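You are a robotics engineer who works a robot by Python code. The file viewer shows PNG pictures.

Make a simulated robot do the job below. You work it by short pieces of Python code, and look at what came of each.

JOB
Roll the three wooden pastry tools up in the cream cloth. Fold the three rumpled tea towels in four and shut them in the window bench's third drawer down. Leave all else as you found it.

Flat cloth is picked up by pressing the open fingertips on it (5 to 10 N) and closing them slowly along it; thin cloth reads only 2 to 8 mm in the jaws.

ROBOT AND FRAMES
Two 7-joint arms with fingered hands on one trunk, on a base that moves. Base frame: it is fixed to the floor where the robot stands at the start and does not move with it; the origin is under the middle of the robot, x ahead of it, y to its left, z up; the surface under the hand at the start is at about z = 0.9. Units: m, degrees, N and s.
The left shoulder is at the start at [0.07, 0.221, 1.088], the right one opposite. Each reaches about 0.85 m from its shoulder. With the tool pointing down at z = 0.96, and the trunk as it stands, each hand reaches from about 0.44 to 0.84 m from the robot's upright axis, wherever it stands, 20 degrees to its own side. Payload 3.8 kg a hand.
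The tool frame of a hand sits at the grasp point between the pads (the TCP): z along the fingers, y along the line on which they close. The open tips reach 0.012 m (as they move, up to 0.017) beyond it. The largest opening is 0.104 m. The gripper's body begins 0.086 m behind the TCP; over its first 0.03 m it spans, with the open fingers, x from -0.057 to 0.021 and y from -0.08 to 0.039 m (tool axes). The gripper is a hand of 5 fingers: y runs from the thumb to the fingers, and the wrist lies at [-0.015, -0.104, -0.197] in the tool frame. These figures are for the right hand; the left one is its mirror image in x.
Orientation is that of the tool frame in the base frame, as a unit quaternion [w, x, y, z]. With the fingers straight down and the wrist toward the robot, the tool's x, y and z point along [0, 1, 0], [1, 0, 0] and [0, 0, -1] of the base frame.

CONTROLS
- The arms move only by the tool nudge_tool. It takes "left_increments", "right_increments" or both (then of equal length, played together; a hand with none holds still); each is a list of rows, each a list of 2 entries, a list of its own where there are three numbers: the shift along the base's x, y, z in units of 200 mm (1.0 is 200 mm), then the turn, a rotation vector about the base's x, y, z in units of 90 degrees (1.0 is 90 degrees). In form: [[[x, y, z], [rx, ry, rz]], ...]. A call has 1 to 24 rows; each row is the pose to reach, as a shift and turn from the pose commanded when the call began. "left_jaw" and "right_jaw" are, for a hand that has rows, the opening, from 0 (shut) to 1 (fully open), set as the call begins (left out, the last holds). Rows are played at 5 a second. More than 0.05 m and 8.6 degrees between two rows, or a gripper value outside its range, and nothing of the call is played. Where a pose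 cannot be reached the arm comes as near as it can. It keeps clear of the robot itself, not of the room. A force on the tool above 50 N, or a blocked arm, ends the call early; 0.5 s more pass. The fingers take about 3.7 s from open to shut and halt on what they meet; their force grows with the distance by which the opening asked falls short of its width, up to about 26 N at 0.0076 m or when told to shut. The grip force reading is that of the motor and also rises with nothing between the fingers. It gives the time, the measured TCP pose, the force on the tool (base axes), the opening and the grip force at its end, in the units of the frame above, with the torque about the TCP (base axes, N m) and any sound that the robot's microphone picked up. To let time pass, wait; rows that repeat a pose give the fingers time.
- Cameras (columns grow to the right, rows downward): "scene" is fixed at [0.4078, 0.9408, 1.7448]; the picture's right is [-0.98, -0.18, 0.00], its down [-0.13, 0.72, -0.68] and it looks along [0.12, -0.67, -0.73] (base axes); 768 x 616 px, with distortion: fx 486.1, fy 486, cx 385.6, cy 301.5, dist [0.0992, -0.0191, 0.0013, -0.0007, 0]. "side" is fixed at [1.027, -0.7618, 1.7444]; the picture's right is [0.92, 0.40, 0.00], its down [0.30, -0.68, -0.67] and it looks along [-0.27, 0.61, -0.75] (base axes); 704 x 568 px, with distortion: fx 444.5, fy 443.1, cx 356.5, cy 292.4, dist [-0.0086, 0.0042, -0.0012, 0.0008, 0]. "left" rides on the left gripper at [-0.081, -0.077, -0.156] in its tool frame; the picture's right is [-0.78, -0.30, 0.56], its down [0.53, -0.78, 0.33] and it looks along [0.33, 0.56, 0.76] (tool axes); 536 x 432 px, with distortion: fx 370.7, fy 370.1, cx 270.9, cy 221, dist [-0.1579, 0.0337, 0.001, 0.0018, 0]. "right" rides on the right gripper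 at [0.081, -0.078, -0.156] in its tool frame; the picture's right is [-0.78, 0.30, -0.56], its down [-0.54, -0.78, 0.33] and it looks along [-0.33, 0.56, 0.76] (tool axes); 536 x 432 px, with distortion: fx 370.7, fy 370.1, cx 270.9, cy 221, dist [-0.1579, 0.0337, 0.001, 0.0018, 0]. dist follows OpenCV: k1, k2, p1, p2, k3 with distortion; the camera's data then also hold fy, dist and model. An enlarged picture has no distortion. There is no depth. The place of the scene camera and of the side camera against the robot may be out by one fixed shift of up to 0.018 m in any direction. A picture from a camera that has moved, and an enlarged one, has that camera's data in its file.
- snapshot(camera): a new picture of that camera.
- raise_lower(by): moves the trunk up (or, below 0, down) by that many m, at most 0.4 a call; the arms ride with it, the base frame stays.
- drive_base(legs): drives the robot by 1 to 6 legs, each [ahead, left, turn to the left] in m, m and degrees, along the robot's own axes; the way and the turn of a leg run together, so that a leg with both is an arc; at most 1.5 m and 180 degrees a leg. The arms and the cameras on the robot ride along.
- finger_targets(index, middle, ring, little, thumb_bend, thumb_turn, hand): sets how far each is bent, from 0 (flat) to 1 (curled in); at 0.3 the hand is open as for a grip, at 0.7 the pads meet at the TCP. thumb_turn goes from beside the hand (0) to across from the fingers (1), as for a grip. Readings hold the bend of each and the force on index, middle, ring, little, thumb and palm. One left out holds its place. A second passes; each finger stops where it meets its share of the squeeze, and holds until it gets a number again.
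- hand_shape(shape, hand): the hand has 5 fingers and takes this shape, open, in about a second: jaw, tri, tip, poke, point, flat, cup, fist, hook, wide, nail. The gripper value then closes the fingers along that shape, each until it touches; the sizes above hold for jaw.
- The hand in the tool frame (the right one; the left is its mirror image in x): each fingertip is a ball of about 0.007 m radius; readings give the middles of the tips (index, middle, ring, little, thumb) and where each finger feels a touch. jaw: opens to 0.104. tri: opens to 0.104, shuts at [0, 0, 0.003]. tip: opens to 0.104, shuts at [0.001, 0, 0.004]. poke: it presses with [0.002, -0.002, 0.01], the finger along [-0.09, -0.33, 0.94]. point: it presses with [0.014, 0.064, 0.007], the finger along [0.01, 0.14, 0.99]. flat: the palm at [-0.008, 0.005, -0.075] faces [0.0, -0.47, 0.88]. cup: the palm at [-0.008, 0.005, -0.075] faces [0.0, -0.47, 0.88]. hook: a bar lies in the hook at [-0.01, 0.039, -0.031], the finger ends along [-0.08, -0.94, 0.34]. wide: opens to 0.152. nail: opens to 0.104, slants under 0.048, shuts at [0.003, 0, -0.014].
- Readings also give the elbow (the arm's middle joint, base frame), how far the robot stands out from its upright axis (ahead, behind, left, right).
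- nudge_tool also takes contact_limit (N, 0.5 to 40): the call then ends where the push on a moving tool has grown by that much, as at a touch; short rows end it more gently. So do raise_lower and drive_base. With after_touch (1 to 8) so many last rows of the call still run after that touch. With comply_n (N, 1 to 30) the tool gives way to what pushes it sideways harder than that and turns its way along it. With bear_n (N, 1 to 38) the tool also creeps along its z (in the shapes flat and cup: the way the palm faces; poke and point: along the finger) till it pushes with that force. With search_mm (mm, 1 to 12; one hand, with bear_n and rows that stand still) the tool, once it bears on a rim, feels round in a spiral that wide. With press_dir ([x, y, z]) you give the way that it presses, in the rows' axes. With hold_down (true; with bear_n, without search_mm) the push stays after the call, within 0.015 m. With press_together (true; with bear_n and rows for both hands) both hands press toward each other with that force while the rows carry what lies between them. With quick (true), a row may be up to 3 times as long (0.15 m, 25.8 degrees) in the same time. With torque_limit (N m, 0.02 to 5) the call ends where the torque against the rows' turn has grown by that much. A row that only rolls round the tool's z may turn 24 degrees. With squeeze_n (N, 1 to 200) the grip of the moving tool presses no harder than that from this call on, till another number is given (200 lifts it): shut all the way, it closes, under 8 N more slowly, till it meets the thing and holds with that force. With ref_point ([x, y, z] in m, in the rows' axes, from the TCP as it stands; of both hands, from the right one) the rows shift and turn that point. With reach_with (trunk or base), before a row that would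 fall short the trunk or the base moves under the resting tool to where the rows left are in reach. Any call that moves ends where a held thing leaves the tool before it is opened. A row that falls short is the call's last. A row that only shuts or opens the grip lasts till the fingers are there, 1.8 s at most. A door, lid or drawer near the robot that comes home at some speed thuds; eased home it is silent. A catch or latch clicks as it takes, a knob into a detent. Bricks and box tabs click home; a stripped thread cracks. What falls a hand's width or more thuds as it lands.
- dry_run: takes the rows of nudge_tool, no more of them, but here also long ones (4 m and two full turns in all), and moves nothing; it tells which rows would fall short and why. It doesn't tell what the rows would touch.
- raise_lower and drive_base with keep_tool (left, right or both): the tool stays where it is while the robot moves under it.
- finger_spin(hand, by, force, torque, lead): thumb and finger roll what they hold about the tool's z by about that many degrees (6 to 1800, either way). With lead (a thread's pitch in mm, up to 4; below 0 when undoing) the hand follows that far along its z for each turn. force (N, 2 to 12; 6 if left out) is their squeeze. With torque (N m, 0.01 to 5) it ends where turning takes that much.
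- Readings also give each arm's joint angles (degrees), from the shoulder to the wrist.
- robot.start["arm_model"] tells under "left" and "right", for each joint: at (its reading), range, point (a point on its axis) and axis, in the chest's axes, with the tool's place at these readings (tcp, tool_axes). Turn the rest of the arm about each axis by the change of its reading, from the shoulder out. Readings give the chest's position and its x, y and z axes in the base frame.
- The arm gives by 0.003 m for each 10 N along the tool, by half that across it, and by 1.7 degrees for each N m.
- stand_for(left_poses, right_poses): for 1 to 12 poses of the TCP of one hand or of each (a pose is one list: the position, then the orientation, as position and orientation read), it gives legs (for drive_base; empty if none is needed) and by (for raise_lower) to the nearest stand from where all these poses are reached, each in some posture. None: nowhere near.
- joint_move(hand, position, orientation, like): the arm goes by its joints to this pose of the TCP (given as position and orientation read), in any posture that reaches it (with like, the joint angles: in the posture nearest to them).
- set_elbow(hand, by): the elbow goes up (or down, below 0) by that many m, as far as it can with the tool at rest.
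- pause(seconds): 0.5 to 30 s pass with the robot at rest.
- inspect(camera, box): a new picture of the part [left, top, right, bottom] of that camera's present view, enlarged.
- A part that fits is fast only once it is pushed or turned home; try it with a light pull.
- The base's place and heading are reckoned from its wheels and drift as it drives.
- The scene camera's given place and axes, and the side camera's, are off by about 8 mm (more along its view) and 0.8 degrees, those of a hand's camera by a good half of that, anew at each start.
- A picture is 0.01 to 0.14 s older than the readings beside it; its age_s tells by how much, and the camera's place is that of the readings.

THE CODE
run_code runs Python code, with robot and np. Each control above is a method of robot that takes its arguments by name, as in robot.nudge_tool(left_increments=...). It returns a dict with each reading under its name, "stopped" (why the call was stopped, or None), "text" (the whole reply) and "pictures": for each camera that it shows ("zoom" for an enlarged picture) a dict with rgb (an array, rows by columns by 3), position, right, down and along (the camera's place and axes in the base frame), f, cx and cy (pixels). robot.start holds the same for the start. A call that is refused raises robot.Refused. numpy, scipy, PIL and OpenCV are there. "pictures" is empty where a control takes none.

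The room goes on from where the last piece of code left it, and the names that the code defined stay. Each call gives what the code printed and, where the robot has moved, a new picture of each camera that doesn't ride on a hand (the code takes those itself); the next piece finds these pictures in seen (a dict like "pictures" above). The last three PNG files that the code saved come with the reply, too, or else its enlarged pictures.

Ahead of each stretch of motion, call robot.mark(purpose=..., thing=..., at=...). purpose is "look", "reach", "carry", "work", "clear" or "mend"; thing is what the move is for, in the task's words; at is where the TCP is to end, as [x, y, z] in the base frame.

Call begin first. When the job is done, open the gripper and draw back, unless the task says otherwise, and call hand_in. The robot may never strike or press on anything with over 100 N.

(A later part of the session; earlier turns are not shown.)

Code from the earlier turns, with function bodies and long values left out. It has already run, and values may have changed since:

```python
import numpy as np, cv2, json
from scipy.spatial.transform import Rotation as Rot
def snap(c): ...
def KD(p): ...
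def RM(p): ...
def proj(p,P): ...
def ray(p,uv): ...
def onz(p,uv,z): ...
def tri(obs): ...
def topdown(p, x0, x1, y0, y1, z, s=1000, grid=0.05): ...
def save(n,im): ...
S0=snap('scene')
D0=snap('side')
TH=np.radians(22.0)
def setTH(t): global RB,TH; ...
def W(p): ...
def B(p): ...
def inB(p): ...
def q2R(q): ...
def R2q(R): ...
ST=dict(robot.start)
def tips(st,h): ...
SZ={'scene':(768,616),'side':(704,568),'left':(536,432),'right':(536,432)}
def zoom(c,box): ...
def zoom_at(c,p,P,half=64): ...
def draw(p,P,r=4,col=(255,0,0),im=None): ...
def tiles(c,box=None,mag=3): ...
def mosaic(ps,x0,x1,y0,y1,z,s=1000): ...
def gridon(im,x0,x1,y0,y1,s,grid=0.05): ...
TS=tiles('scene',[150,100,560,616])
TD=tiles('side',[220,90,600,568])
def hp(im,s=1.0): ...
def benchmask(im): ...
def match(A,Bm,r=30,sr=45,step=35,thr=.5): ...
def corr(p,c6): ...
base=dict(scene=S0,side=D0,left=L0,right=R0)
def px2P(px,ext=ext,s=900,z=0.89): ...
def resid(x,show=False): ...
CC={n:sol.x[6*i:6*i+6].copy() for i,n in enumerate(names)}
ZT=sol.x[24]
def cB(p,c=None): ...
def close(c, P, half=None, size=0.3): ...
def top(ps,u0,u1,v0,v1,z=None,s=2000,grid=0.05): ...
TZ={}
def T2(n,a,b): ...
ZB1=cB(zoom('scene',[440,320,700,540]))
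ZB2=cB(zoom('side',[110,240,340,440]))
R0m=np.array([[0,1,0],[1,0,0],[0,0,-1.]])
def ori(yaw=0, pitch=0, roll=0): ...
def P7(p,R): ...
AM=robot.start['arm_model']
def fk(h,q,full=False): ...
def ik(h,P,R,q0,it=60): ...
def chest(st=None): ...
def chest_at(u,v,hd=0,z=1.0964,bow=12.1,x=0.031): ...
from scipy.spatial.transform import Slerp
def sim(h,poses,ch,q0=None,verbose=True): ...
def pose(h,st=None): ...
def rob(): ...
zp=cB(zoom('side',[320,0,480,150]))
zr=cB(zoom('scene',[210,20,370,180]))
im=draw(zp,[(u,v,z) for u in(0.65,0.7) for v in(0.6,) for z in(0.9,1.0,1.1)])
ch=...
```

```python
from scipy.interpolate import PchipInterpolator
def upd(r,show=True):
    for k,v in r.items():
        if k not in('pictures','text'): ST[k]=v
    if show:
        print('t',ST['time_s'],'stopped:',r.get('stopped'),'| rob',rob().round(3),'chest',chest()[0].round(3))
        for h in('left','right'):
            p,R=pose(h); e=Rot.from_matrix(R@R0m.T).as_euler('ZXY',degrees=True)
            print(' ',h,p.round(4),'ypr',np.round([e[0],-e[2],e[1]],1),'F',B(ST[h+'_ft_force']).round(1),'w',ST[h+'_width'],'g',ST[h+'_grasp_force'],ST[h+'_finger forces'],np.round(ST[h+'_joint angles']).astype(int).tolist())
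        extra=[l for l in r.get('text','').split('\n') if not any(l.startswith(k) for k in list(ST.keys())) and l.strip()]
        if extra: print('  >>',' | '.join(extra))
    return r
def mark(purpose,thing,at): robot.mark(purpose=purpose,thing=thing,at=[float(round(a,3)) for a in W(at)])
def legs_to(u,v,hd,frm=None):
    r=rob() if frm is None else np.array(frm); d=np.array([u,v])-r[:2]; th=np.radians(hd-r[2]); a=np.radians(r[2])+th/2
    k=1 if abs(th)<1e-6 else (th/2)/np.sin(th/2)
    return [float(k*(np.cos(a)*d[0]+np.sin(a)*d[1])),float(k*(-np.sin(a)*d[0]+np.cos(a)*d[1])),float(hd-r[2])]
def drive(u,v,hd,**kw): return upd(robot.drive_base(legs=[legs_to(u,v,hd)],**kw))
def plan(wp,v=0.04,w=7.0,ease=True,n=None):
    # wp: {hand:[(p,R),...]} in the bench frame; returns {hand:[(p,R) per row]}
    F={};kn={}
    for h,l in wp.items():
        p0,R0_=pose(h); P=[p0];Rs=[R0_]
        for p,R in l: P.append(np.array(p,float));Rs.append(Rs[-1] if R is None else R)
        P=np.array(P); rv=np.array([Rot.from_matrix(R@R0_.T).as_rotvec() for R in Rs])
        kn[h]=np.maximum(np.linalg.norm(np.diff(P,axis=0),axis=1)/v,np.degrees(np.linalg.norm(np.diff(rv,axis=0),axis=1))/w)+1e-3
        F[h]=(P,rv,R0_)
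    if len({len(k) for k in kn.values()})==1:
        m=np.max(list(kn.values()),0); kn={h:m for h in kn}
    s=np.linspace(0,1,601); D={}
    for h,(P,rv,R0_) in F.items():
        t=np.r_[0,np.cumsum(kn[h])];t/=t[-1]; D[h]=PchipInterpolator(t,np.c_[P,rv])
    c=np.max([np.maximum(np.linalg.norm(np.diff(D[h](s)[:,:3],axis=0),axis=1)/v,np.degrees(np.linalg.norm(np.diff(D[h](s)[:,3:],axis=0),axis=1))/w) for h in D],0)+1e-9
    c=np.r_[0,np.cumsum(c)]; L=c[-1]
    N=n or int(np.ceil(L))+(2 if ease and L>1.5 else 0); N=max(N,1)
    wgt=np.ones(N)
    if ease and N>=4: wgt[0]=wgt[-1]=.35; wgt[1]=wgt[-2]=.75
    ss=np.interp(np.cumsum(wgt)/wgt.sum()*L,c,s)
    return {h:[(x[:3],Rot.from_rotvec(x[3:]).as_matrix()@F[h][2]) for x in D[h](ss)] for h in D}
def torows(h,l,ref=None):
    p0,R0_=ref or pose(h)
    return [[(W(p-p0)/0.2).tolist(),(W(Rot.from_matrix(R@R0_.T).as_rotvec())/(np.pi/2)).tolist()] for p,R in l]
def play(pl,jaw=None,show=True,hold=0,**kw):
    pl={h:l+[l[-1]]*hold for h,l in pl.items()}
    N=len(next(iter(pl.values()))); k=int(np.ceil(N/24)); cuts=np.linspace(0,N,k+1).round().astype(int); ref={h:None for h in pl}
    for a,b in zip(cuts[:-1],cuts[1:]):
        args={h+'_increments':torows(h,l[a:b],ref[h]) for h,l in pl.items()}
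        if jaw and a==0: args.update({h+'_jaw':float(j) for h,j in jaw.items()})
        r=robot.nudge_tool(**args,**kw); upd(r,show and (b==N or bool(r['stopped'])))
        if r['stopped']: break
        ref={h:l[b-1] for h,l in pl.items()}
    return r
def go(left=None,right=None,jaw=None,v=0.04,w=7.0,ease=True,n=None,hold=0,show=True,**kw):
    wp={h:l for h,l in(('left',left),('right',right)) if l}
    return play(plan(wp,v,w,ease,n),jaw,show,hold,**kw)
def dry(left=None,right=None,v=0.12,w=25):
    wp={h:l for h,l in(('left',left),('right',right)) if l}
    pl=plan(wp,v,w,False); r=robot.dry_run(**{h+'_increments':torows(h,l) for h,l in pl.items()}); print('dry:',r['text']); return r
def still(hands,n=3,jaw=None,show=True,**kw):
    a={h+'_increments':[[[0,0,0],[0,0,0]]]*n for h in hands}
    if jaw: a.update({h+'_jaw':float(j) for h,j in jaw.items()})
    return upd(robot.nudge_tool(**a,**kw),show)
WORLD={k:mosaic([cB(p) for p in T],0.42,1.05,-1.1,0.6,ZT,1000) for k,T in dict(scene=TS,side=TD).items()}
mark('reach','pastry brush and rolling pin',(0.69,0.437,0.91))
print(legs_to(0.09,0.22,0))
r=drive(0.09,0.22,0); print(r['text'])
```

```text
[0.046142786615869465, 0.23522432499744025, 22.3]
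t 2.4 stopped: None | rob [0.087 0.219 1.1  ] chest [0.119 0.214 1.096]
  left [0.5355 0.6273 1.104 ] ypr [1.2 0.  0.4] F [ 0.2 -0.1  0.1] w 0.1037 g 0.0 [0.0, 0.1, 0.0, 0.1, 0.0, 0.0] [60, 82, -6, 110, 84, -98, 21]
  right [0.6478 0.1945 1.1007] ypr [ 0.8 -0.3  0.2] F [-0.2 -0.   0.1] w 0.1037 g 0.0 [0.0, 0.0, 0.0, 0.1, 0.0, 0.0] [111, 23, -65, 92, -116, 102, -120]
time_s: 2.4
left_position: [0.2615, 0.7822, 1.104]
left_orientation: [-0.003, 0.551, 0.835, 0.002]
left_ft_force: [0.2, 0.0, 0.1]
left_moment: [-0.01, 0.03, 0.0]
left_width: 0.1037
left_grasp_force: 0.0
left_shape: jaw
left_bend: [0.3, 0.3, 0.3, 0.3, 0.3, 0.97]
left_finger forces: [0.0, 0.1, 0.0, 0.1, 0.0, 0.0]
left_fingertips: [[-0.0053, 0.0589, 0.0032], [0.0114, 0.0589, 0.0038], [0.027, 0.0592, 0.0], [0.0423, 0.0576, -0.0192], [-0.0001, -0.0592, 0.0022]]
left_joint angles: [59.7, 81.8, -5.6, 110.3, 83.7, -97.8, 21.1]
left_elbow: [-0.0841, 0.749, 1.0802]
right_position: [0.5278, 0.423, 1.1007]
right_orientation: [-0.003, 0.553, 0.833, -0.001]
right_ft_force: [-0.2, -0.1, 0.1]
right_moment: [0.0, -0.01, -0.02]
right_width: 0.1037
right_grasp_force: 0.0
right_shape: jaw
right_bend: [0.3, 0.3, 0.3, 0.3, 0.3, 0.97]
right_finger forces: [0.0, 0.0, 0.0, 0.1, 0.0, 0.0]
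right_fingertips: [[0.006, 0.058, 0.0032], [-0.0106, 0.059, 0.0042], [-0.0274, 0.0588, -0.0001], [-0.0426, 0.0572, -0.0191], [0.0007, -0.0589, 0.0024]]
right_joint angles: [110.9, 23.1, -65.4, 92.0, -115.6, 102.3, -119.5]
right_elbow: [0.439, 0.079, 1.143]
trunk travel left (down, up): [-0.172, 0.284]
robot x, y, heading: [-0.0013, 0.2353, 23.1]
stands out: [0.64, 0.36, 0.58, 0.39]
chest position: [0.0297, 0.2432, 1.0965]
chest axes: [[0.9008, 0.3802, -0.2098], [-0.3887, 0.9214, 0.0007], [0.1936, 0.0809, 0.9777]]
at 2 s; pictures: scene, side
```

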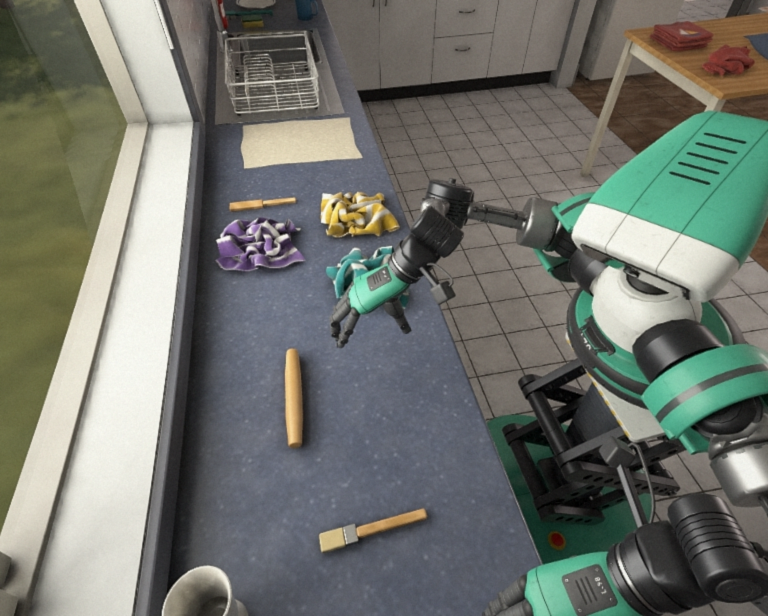

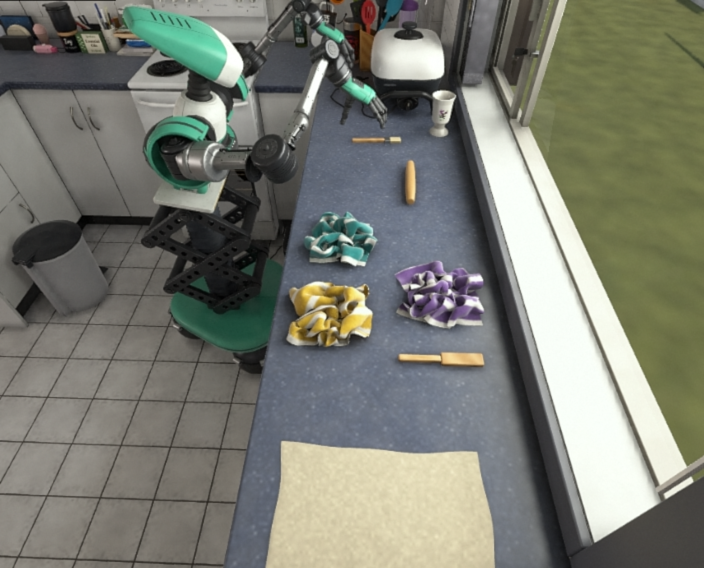

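```python
DR=np.eye(3); DT=np.zeros(3)      # drift: true bench = DR@B(odom)+DT
def Bp(p): return B(p)@DR.T+DT
def Bv(p): return B(p)@DR.T
def Wp(p): return W((np.asarray(p,float)-DT)@DR)
def Wv(p): return W(np.asarray(p,float)@DR)
def pose(h,st=None):
    st=st or ST; return Bp(st[h+'_position']),DR@RB.T@q2R(st[h+'_orientation'])
def chest(st=None):
    st=st or ST; return Bp(st['chest position']),DR@RB.T@np.array(st['chest axes']).T
def rob():
    x,y,hd=ST['robot x, y, heading']; return np.r_[Bp([x,y,0])[:2],hd-np.degrees(TH)+np.degrees(np.arctan2(DR[1,0],DR[0,0]))]
def torows(h,l,ref=None):
    p0,R0_=ref or pose(h)
    return [[(Wv(p-p0)/0.2).tolist(),(Wv(Rot.from_matrix(R@R0_.T).as_rotvec())/(np.pi/2)).tolist()] for p,R in l]
def mark(purpose,thing,at): robot.mark(purpose=purpose,thing=thing,at=[float(round(a,3)) for a in Wp(at)])
def P7(p,R): return [float(a) for a in Wp(p)]+R2q(RB@DR.T@R)
def cB(p,c=None):
    c=c or p['cam']; q=inB(corr(p,CC[c])); q['cam']=c
    if c in('left','right'):
        q['position']=DR@q['position']+DT
        for k in('right','down','along'): q[k]=DR@q[k]
    return q
def cam(c): return cB(snap(c),c)
def tipsB(h): return Bp(tips(ST,h))
WEXT=(0.42,1.05,-1.1,0.6)
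def locate(hs=('left','right'),apply=True,sr=40):
    global DR,DT
    A=[];Bb=[]
    for h in hs:
        ps=[cB(p) for p in tiles(h,mag=1.7)]
        m=mosaic(ps,*WEXT,ZT,1000); a=[];b=[]
        for k in WORLD:
            mm=match(m,WORLD[k],r=24,sr=sr,step=22,thr=.55)
            a+=list(mm[:,:2]);b+=list(mm[:,2:4])
        if len(a)<6: print(h,'few matches',len(a)); continue
        a=np.array(a);b=np.array(b); f=lambda px:np.c_[WEXT[1]-(px[:,1]+.5)/1000,WEXT[3]-(px[:,0]+.5)/1000]
        a,b=f(a),f(b); M,inl=cv2.estimateAffinePartial2D(a*1000,b*1000,ransacReprojThreshold=2.0); inl=inl.ravel()>0
        print(h,'n',len(a),'inl',inl.sum(),'shift',(b-a)[inl].mean(0).round(4),'at',a[inl].mean(0).round(2),'rot %.2f scale %.4f'%(np.degrees(np.arctan2(M[1,0],M[0,0])),np.hypot(M[0,0],M[1,0])))
        if inl.sum()>=6: A.append(a[inl]);Bb.append(b[inl])
    if not A: return
    a=np.vstack(A);b=np.vstack(Bb); am,bm=a.mean(0),b.mean(0); H=(a-am).T@(b-bm); th=np.arctan2(H[0,1]-H[1,0],H[0,0]+H[1,1])
    R=Rot.from_euler('z',th).as_matrix(); t=np.r_[bm,0]-R@np.r_[am,0]
    print('fit rot %.2f'%np.degrees(th),'shift',(bm-am).round(4),'rms',np.sqrt((((a@R[:2,:2].T+t[:2])-b)**2).mean()).round(4))
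    if apply: DR,DT=R@DR,R@DT+t
locate()
print(rob())
dry(left=[((0.66,0.48,1.0),ori(-65)),((0.70,0.437,0.95),ori(-87.3)),((0.70,0.437,0.915),None)],right=[((0.76,0.17,1.03),ori(-2)),((0.804,0.162,0.97),ori(-2.2)),((0.804,0.162,0.92),None)])
```

```text
left n 115 inl 112 shift [-0.003  -0.0061] at [0.68 0.5 ] rot -0.02 scale 0.9951
right n 184 inl 184 shift [-0.001  -0.0032] at [0.7  0.24] rot -0.01 scale 1.0032
fit rot 0.23 shift [-0.0018 -0.0043] rms 0.0012
[0.0856632  0.21190301 1.33239973]
dry: every row is in reach
left fingertips at the last pose, as now bent (base frame): [[0.504, 0.617, 0.912], [0.52, 0.624, 0.911], [0.535, 0.629, 0.915], [0.548, 0.639, 0.934], [0.461, 0.726, 0.913]]
right fingertips at the last pose, as now bent (base frame): [[0.736, 0.481, 0.917], [0.743, 0.465, 0.916], [0.749, 0.449, 0.92], [0.752, 0.434, 0.939], [0.628, 0.436, 0.918]]
at 2 s; pictures: scene, side, 070_zoom.png, 071_zoom.png, 072_zoom.png
```

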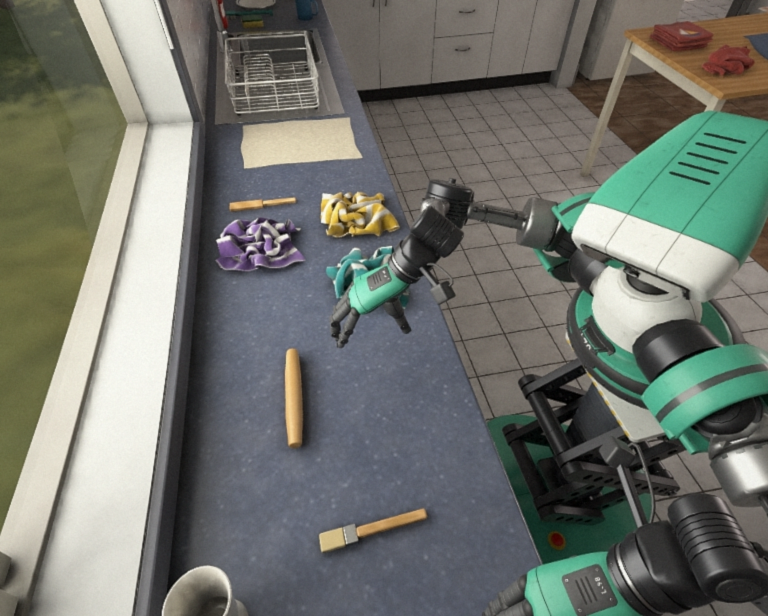

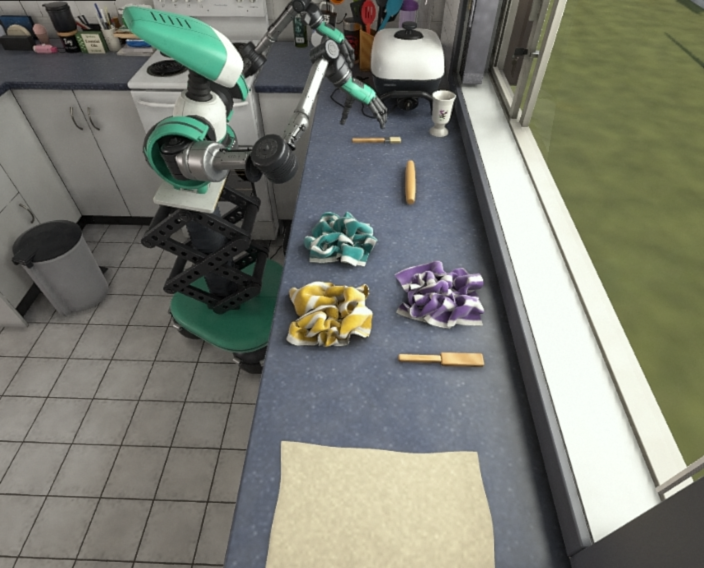

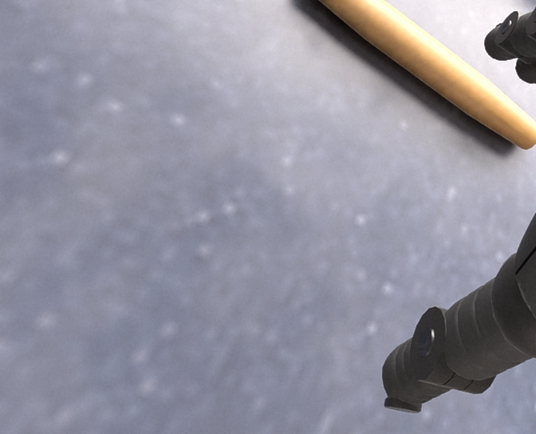

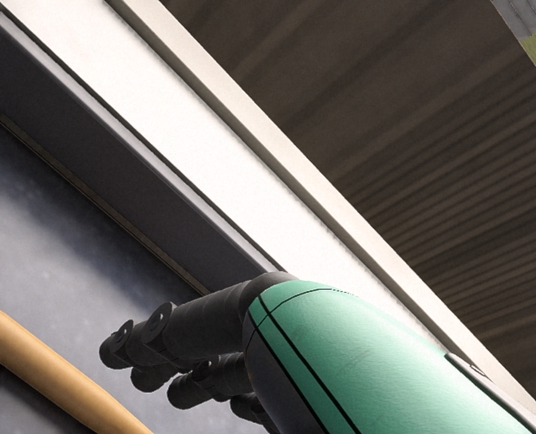

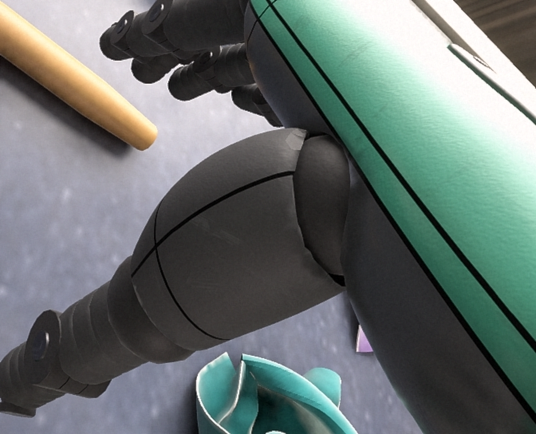

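```python
def J(w): return float(np.clip(w/0.1037,0,1))
def look(P,size=0.3,hands=(),name='look.png',marks=None):
    ims=[];ps={}
    for c in('scene','side'):
        p=close(c,P,size=size); ps[c]=p; im=p['rgb'].copy()
        if marks is not None: im=draw(p,marks,im=im)
        ims.append(im[:570])
    save(name,np.hstack(ims))
    if hands:
        ims=[]
        for h in hands:
            p=cam(h); ps[h]=p; im=p['rgb'].copy()
            if marks is not None: im=draw(p,marks,im=im,r=3)
            ims.append(cv2.resize(im,None,fx=1.35,fy=1.35,interpolation=cv2.INTER_CUBIC))
        save('hands.png',np.hstack(ims))
    return ps
mark('reach','pastry brush and rolling pin',(0.70,0.437,0.915))
upd(robot.hand_shape(shape='tri',hand='left'),False)
go(left=[((0.63,0.50,1.03),ori(-55)),((0.70,0.437,0.945),ori(-87.3))],right=[((0.76,0.17,1.04),ori(-2)),((0.804,0.162,0.965),ori(-2.2))],jaw={'left':J(0.036),'right':J(0.06)})
print(ST['left_fingertips'],ST['right_fingertips'])
locate(apply=False)
LK=look((0.75,0.3,0.94),0.45,hands=('left','right'),marks=np.vstack([tipsB('left'),tipsB('right'),[(0.604,0.4325,0.914),(0.722,0.438,0.914),(0.80,0.053,0.919),(0.8085,0.272,0.919)]]))
```

```text
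t 6.9 stopped: None | rob [0.086 0.212 1.332] chest [0.118 0.208 1.096]
  left [0.6999 0.4365 0.9452] ypr [-87.4  -0.1  -0.1] F [-0.1  0.1  0. ] w 0.0352 g 0.0 [0.1, 0.0, 0.0, 0.1, 0.0, 0.0] [82, 30, -35, 58, 85, -103, -66]
  right [0.8036 0.162  0.9653] ypr [-2.1 -0.2 -0.1] F [-0.2 -0.   0.3] w 0.0614 g 0.1 [0.0, 0.0, 0.0, 0.0, 0.0, 0.1] [102, 15, -75, 60, -125, 77, -133]
[[-0.0086, 0.0257, 0.004], [0.009, 0.0248, 0.0039], [0.025, -0.0074, -0.0558], [0.0358, -0.0082, -0.061], [-0.0004, -0.026, 0.0035]] [[0.0064, 0.0367, 0.0044], [-0.012, 0.0379, 0.0037], [-0.0274, 0.0373, -0.0004], [-0.0427, 0.0387, -0.0124], [-0.0004, -0.0385, 0.0033]]
left n 244 inl 231 shift [-0.0009 -0.0036] at [0.7  0.17] rot -0.23 scale 1.0159
right few matches 4
fit rot -0.23 shift [-0.0009 -0.0036] rms 0.002
at 7 s; pictures: scene, side, look.png, hands.png
```

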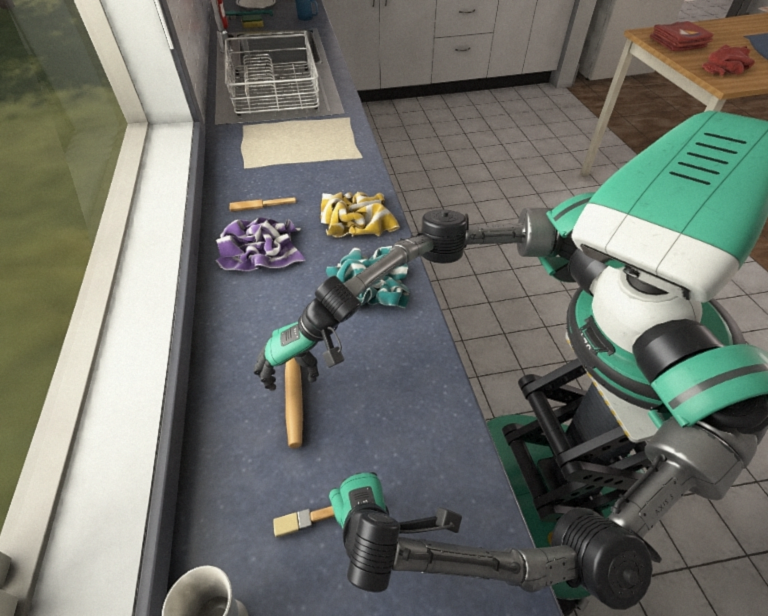

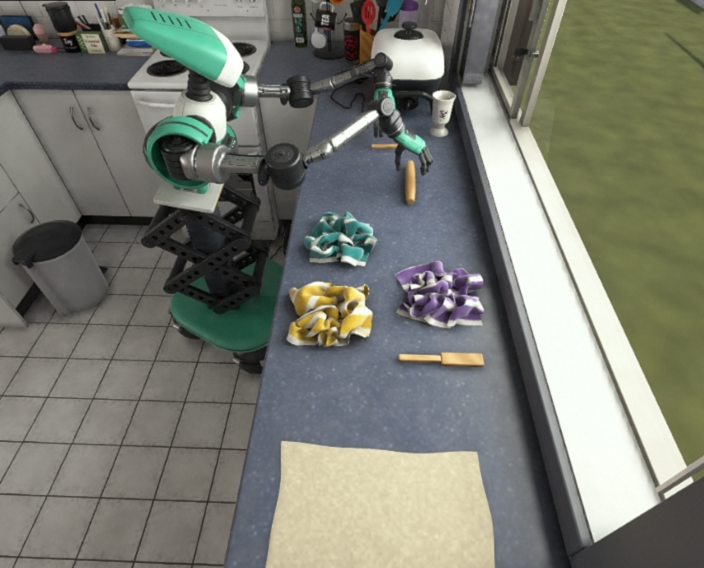

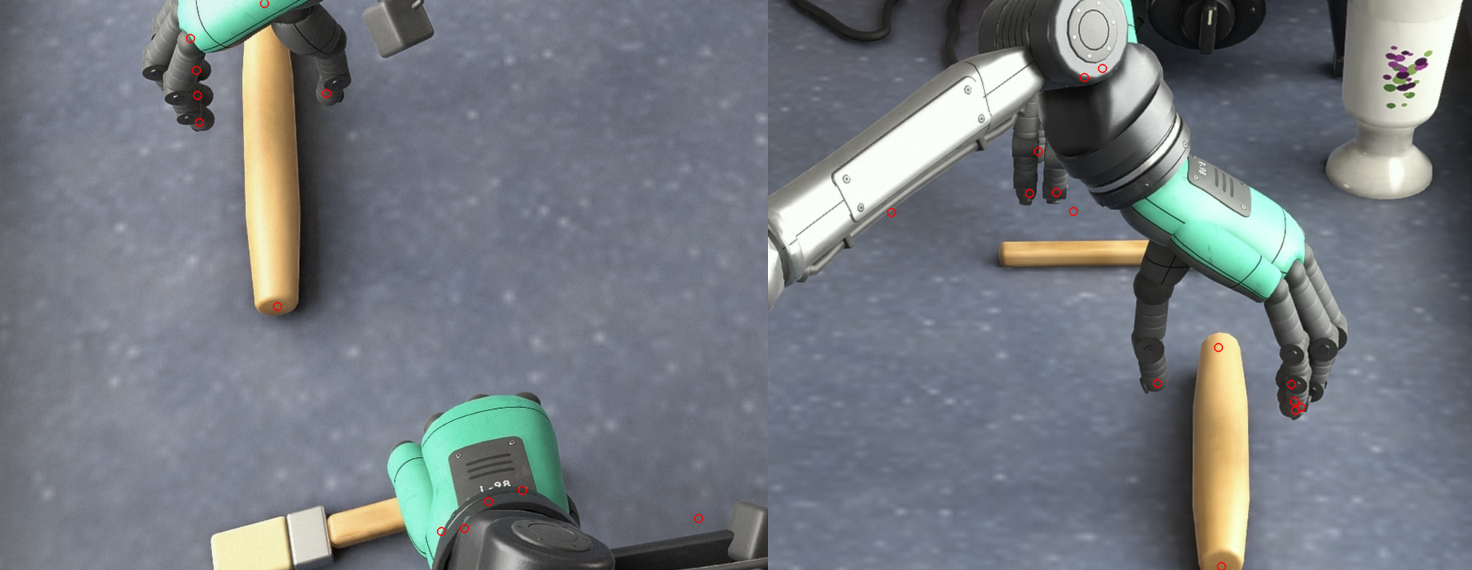

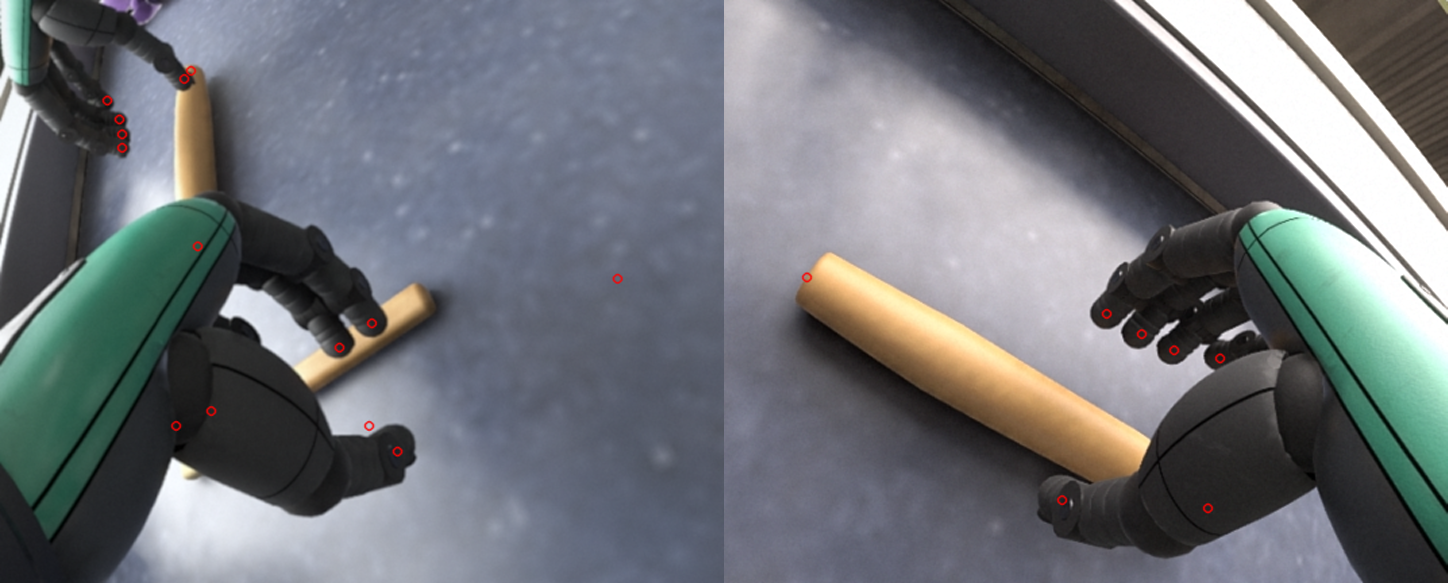

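```python
def tops(u0,u1,v0,v1,z=None,s=2000,grid=.05,cams=('scene','side'),name='top.png',axis=1,mag=None):
    ims=[];out={}
    for c in cams:
        if c in('scene','side'):
            p=cB(base[c],c); zz=ZT if z is None else z
            uv=proj(p,[(u,v,zz+dz) for u in(u0,u1) for v in(v0,v1) for dz in(0,)]); w,h=SZ[c]
            box=[max(0,uv[:,0].min()-4),max(0,uv[:,1].min()-4),min(w,uv[:,0].max()+4),min(h,uv[:,1].max()+4)]
            m=mag or min(6,max(2.5,min(w/(box[2]-box[0]),h/(box[3]-box[1]))))
            ps=[cB(t) for t in tiles(c,box,m)]
        else: ps=[cB(t) for t in tiles(c,mag=mag or 1.7)]
        out[c]=ps; ims.append(top(ps,u0,u1,v0,v1,z,s,grid))
    save(name,np.concatenate(ims,axis)); return out
o=tops(0.58,0.9,0.32,0.52,z=ZT+.008,s=2200,grid=.02,cams=('scene','side','left'))
a=snap('scene')['rgb'].astype(int); d=np.abs(a-S0['rgb']).sum(2)
save('diff.png',np.clip(d*2,0,255).astype(np.uint8))
print(robot.snapshot(camera='left')['text'])
```

```text
taken
at 7 s; pictures: top.png, diff.png
```

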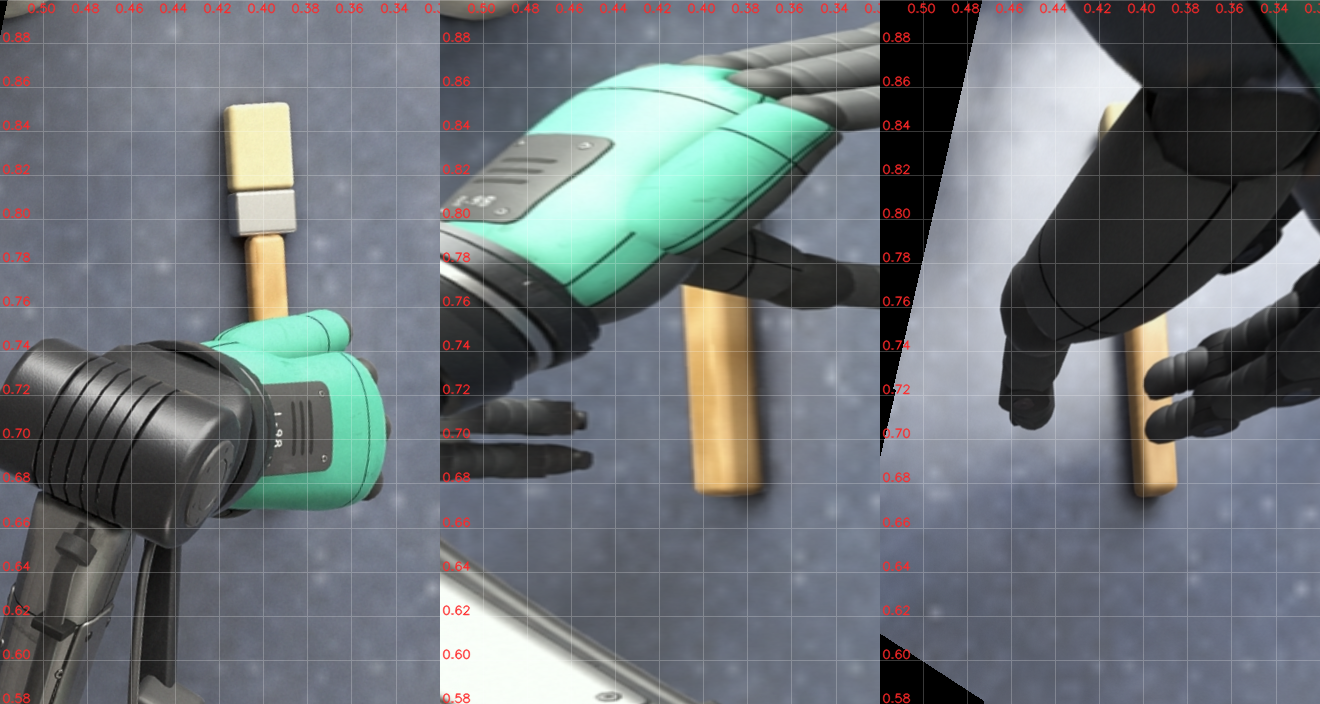

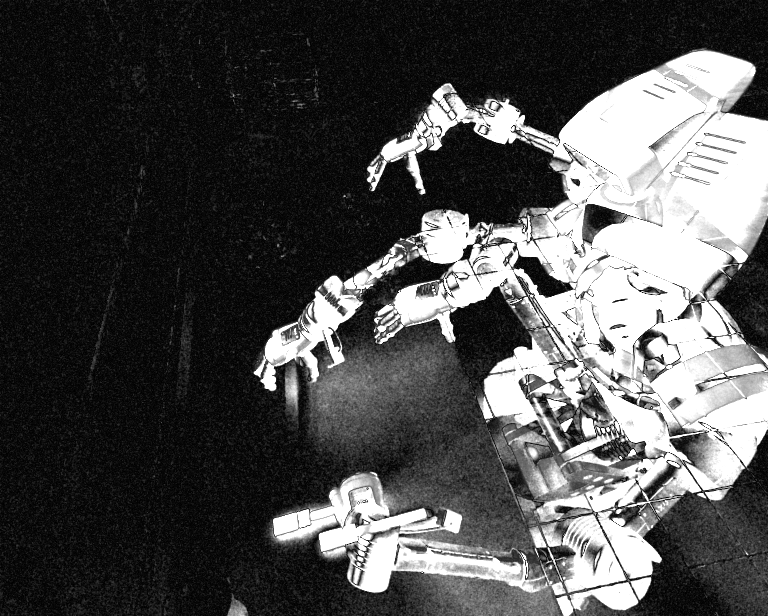

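```python
for u in(0.765,0.75,0.735):
    v=0.3935+(u-0.675)*0.047
    print(u); dry(left=[((u,v,0.935),ori(-87.3)),((u,v,0.914),None)])
    sim('left',[((u,v,0.914),ori(-87.3))],chest())
save('a.png',np.zeros((8,8,3),np.uint8))
```

```text
0.765
dry: left hand would fall short: row 1 (row 1: the arm is stretched; short by 0.006 m and 0.0 degrees; the last pose is in reach with the trunk moved by -0.05 m; with reach_with the robot looks for a place from which the rows are in reach)
left fingertips at the last pose, as now bent (base frame): [[0.563, 0.634, 0.91], [0.579, 0.641, 0.91], [0.58, 0.677, 0.969], [0.59, 0.683, 0.975], [0.55, 0.684, 0.911]]
left [0.765 0.398 0.914] [102.   8. -51.   6.  88. -94. -89.] err 0.004 worst 0.004 elbow [0.44 0.45 1.11]
0.75
dry: every row is in reach
left fingertips at the last pose, as now bent (base frame): [[0.549, 0.628, 0.91], [0.565, 0.635, 0.91], [0.567, 0.671, 0.969], [0.576, 0.676, 0.975], [0.536, 0.678, 0.911]]
left [0.75  0.397 0.914] [ 94.  19. -50.  32.  90. -94. -77.] err 0.000 worst 0.000 elbow [0.43 0.51 1.06]
0.735
dry: every row is in reach
left fingertips at the last pose, as now bent (base frame): [[0.535, 0.621, 0.91], [0.552, 0.629, 0.91], [0.553, 0.665, 0.969], [0.562, 0.67, 0.975], [0.522, 0.671, 0.911]]
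left [0.735 0.396 0.914] [ 90.  24. -50.  44.  92. -94. -71.] err 0.000 worst 0.000 elbow [0.42 0.53 1.05]
at 7 s; pictures: scene, side, a.png
```

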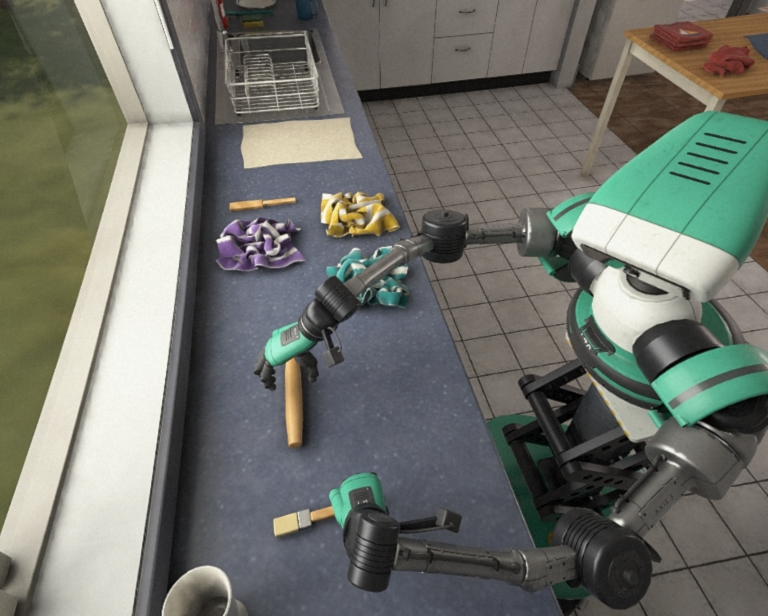

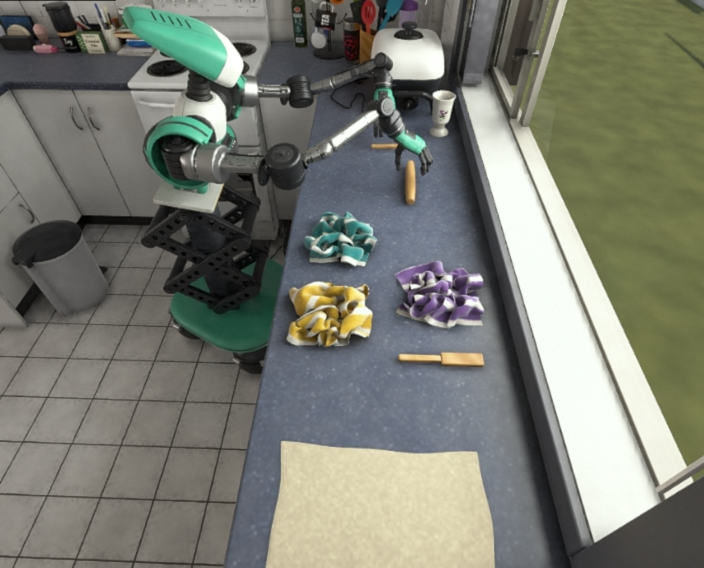

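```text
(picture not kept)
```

```python
mark('reach','pastry brush and rolling pin',(0.745,0.397,0.914))
go(left=[((0.742,0.399,0.938),ori(-87.3)),((0.745,0.397,0.922),None)],right=[((0.805,0.162,0.945),ori(-2.2)),((0.805,0.162,0.921),None)],v=0.02)
go(left=[((0.745,0.397,0.906),None)],v=0.003,ease=False,contact_limit=2.5)
LK=look((0.77,0.3,0.92),0.4,hands=('left','right'))
```

```text
t 9.4 stopped: None | rob [0.086 0.212 1.332] chest [0.118 0.208 1.096]
  left [0.7453 0.3973 0.9216] ypr [-87.4  -0.1  -0.1] F [ 0.2  0.1 -0.1] w 0.0352 g 0.0 [0.0, 0.0, 0.1, 0.1, 0.0, 0.0] [90, 18, -39, 36, 80, -98, -75]
  right [0.8048 0.1622 0.921 ] ypr [-2.1  0.4  0.2] F [ 0.1 -0.   0.1] w 0.0614 g 0.0 [0.0, 0.1, 0.1, 0.0, 0.0, 0.0] [98, 16, -77, 62, -127, 73, -130]
t 11.1 stopped: stopped in row 6 (left hand): the force on the tool changed by as much as was asked; the commanded pose now lies on the row's line, as far along as the tool got | rob [0.086 0.212 1.332] chest [0.118 0.208 1.096]
  left [0.7452 0.3975 0.9124] ypr [-87.4  -0.1  -0.1] F [0.3 0.3 1.4] w 0.0356 g 0.1 [0.2, 0.0, 0.0, 0.0, 1.0, 0.0] [89, 18, -38, 36, 80, -98, -75]
  right [0.8048 0.1619 0.921 ] ypr [-2.1  0.4  0.2] F [0.  0.  0.2] w 0.0614 g 0.0 [0.0, 0.1, 0.0, 0.0, 0.0, 0.0] [98, 16, -77, 62, -127, 73, -130]
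at 11 s; pictures: scene, side, look.png, hands.png
```

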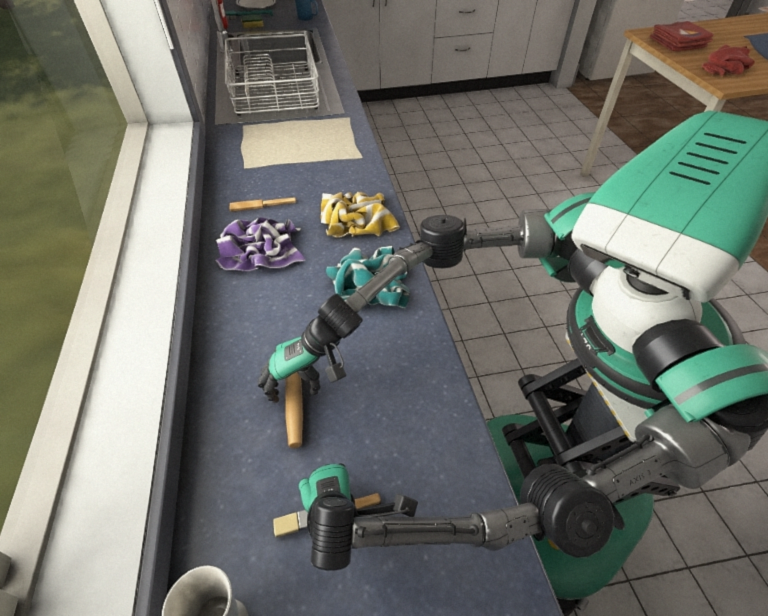

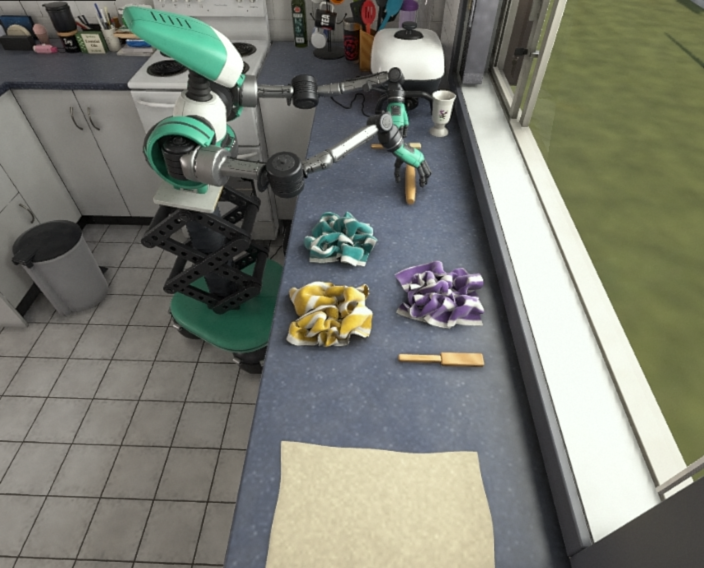

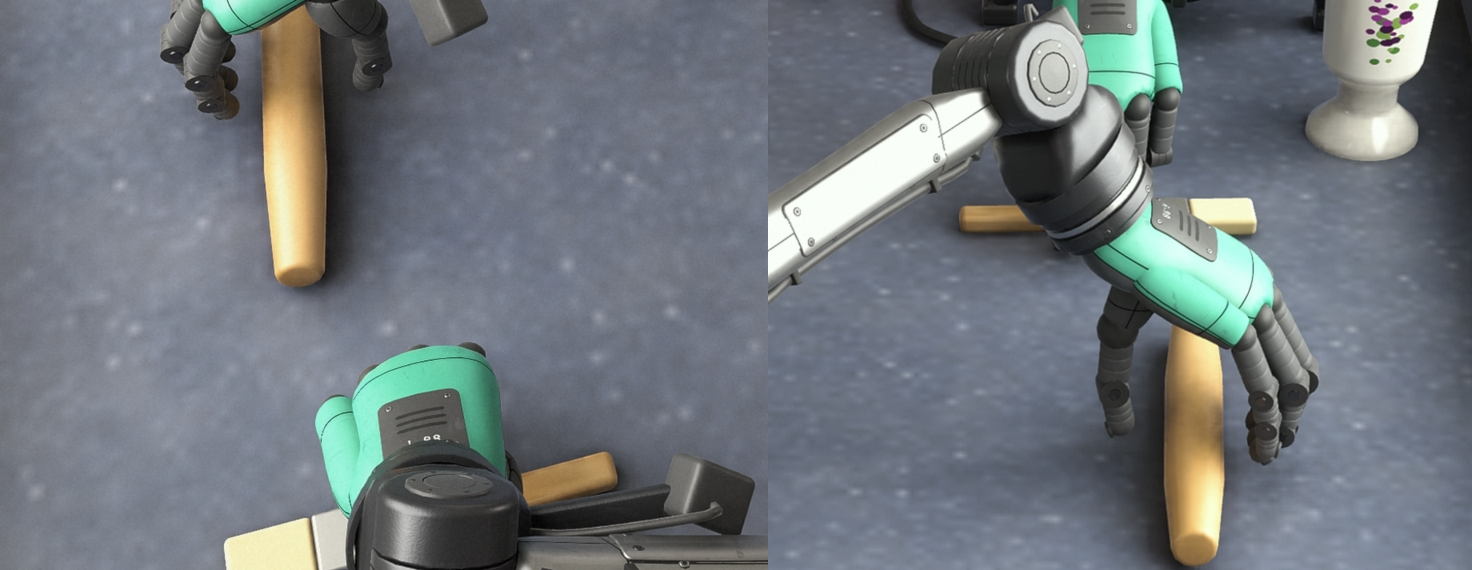

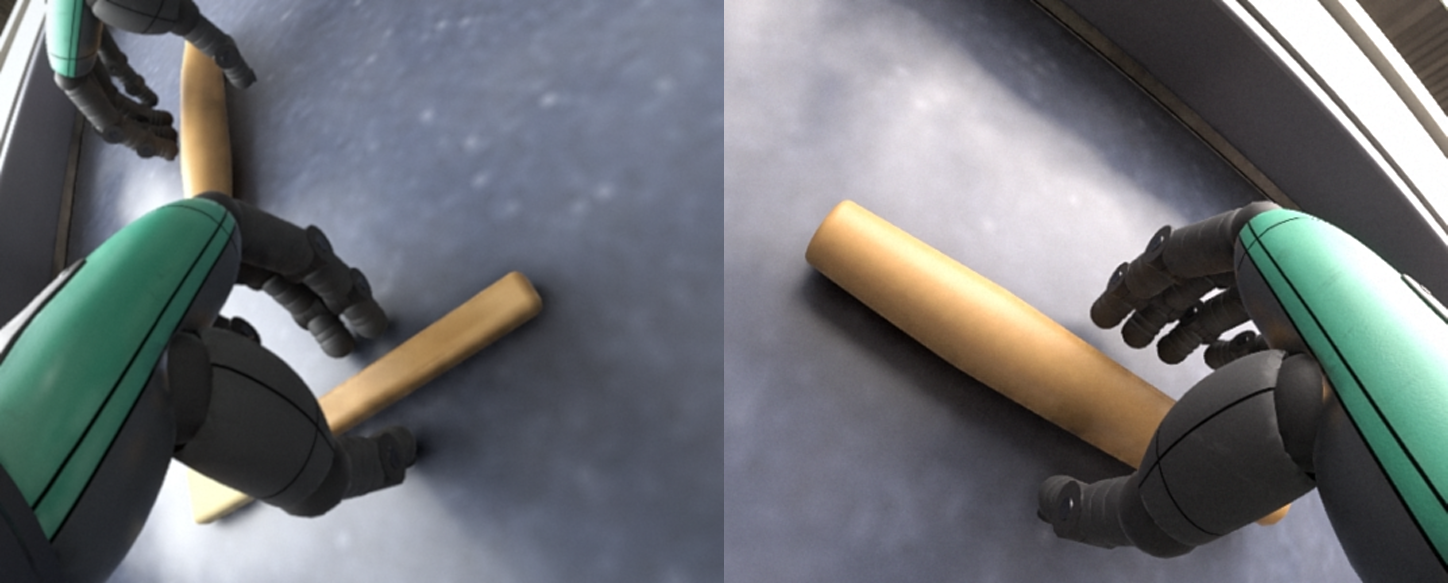

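```python
still(['left','right'],1,jaw={'left':0,'right':0},squeeze_n=12)
print(ST['left_fingertips'],ST['right_fingertips'])
ok=0.008<ST['left_width']<0.02 and 0.025<ST['right_width']<0.036
if ok:
    mark('carry','pastry brush and rolling pin',(0.63,-0.865,0.92))
    pl,_=pose('left');pr,_=pose('right')
    go(left=[(pl+[-.002,0,.02],None),((0.70,0.40,0.99),ori(-60)),((0.645,0.335,1.03),ori(5))],right=[(pr+[0,0,.02],None),((0.75,0.11,1.0),ori(5)),((0.66,0.02,1.03),ori(25))],v=0.035)
LK=look((0.65,0.2,1.0),0.6,hands=('left','right'))
```

```text
t 13.2 stopped: None | rob [0.086 0.212 1.332] chest [0.118 0.208 1.096]
  left [0.7452 0.3974 0.9126] ypr [-87.4  -0.1  -0.1] F [0.3 0.4 2.1] w 0.0095 g 12.2 [7.3, 5.7, 0.0, 0.0, 13.6, 0.0] [89, 18, -38, 36, 80, -98, -75]
  right [0.8047 0.1618 0.921 ] ypr [-2.1  0.4  0.2] F [ 0.2 -0.1  0.2] w 0.0254 g 11.8 [6.7, 3.4, 2.2, 0.1, 12.1, 0.0] [98, 16, -77, 62, -127, 73, -130]
[[-0.0098, 0.0112, 0.0043], [0.0091, 0.0118, 0.004], [0.0252, -0.0068, -0.0629], [0.0372, -0.0084, -0.068], [0.0003, -0.014, 0.0032]] [[0.0062, 0.0192, 0.0044], [-0.0108, 0.018, 0.0043], [-0.0283, 0.0162, 0.0009], [-0.0435, 0.0143, -0.0128], [0.0011, -0.0234, 0.0026]]
t 17.2 stopped: None | rob [0.086 0.212 1.332] chest [0.118 0.208 1.096]
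  left [0.6452 0.3351 1.0302] ypr [5.  0.3 0. ] F [-0.1  0.1 -0.3] w 0.0094 g 11.6 [7.1, 5.6, 0.0, 0.0, 12.7, 0.0] [87, 33, -49, 106, 49, -107, 54]
  right [0.6603 0.0206 1.0303] ypr [24.8  0.1  0.1] F [ 0.1 -0.  -0.6] w 0.0247 g 12.2 [5.9, 3.1, 2.8, 0.0, 12.3, 0.0] [99, 57, -63, 103, -100, 80, -159]
at 17 s; pictures: scene, side, look.png, hands.png
```

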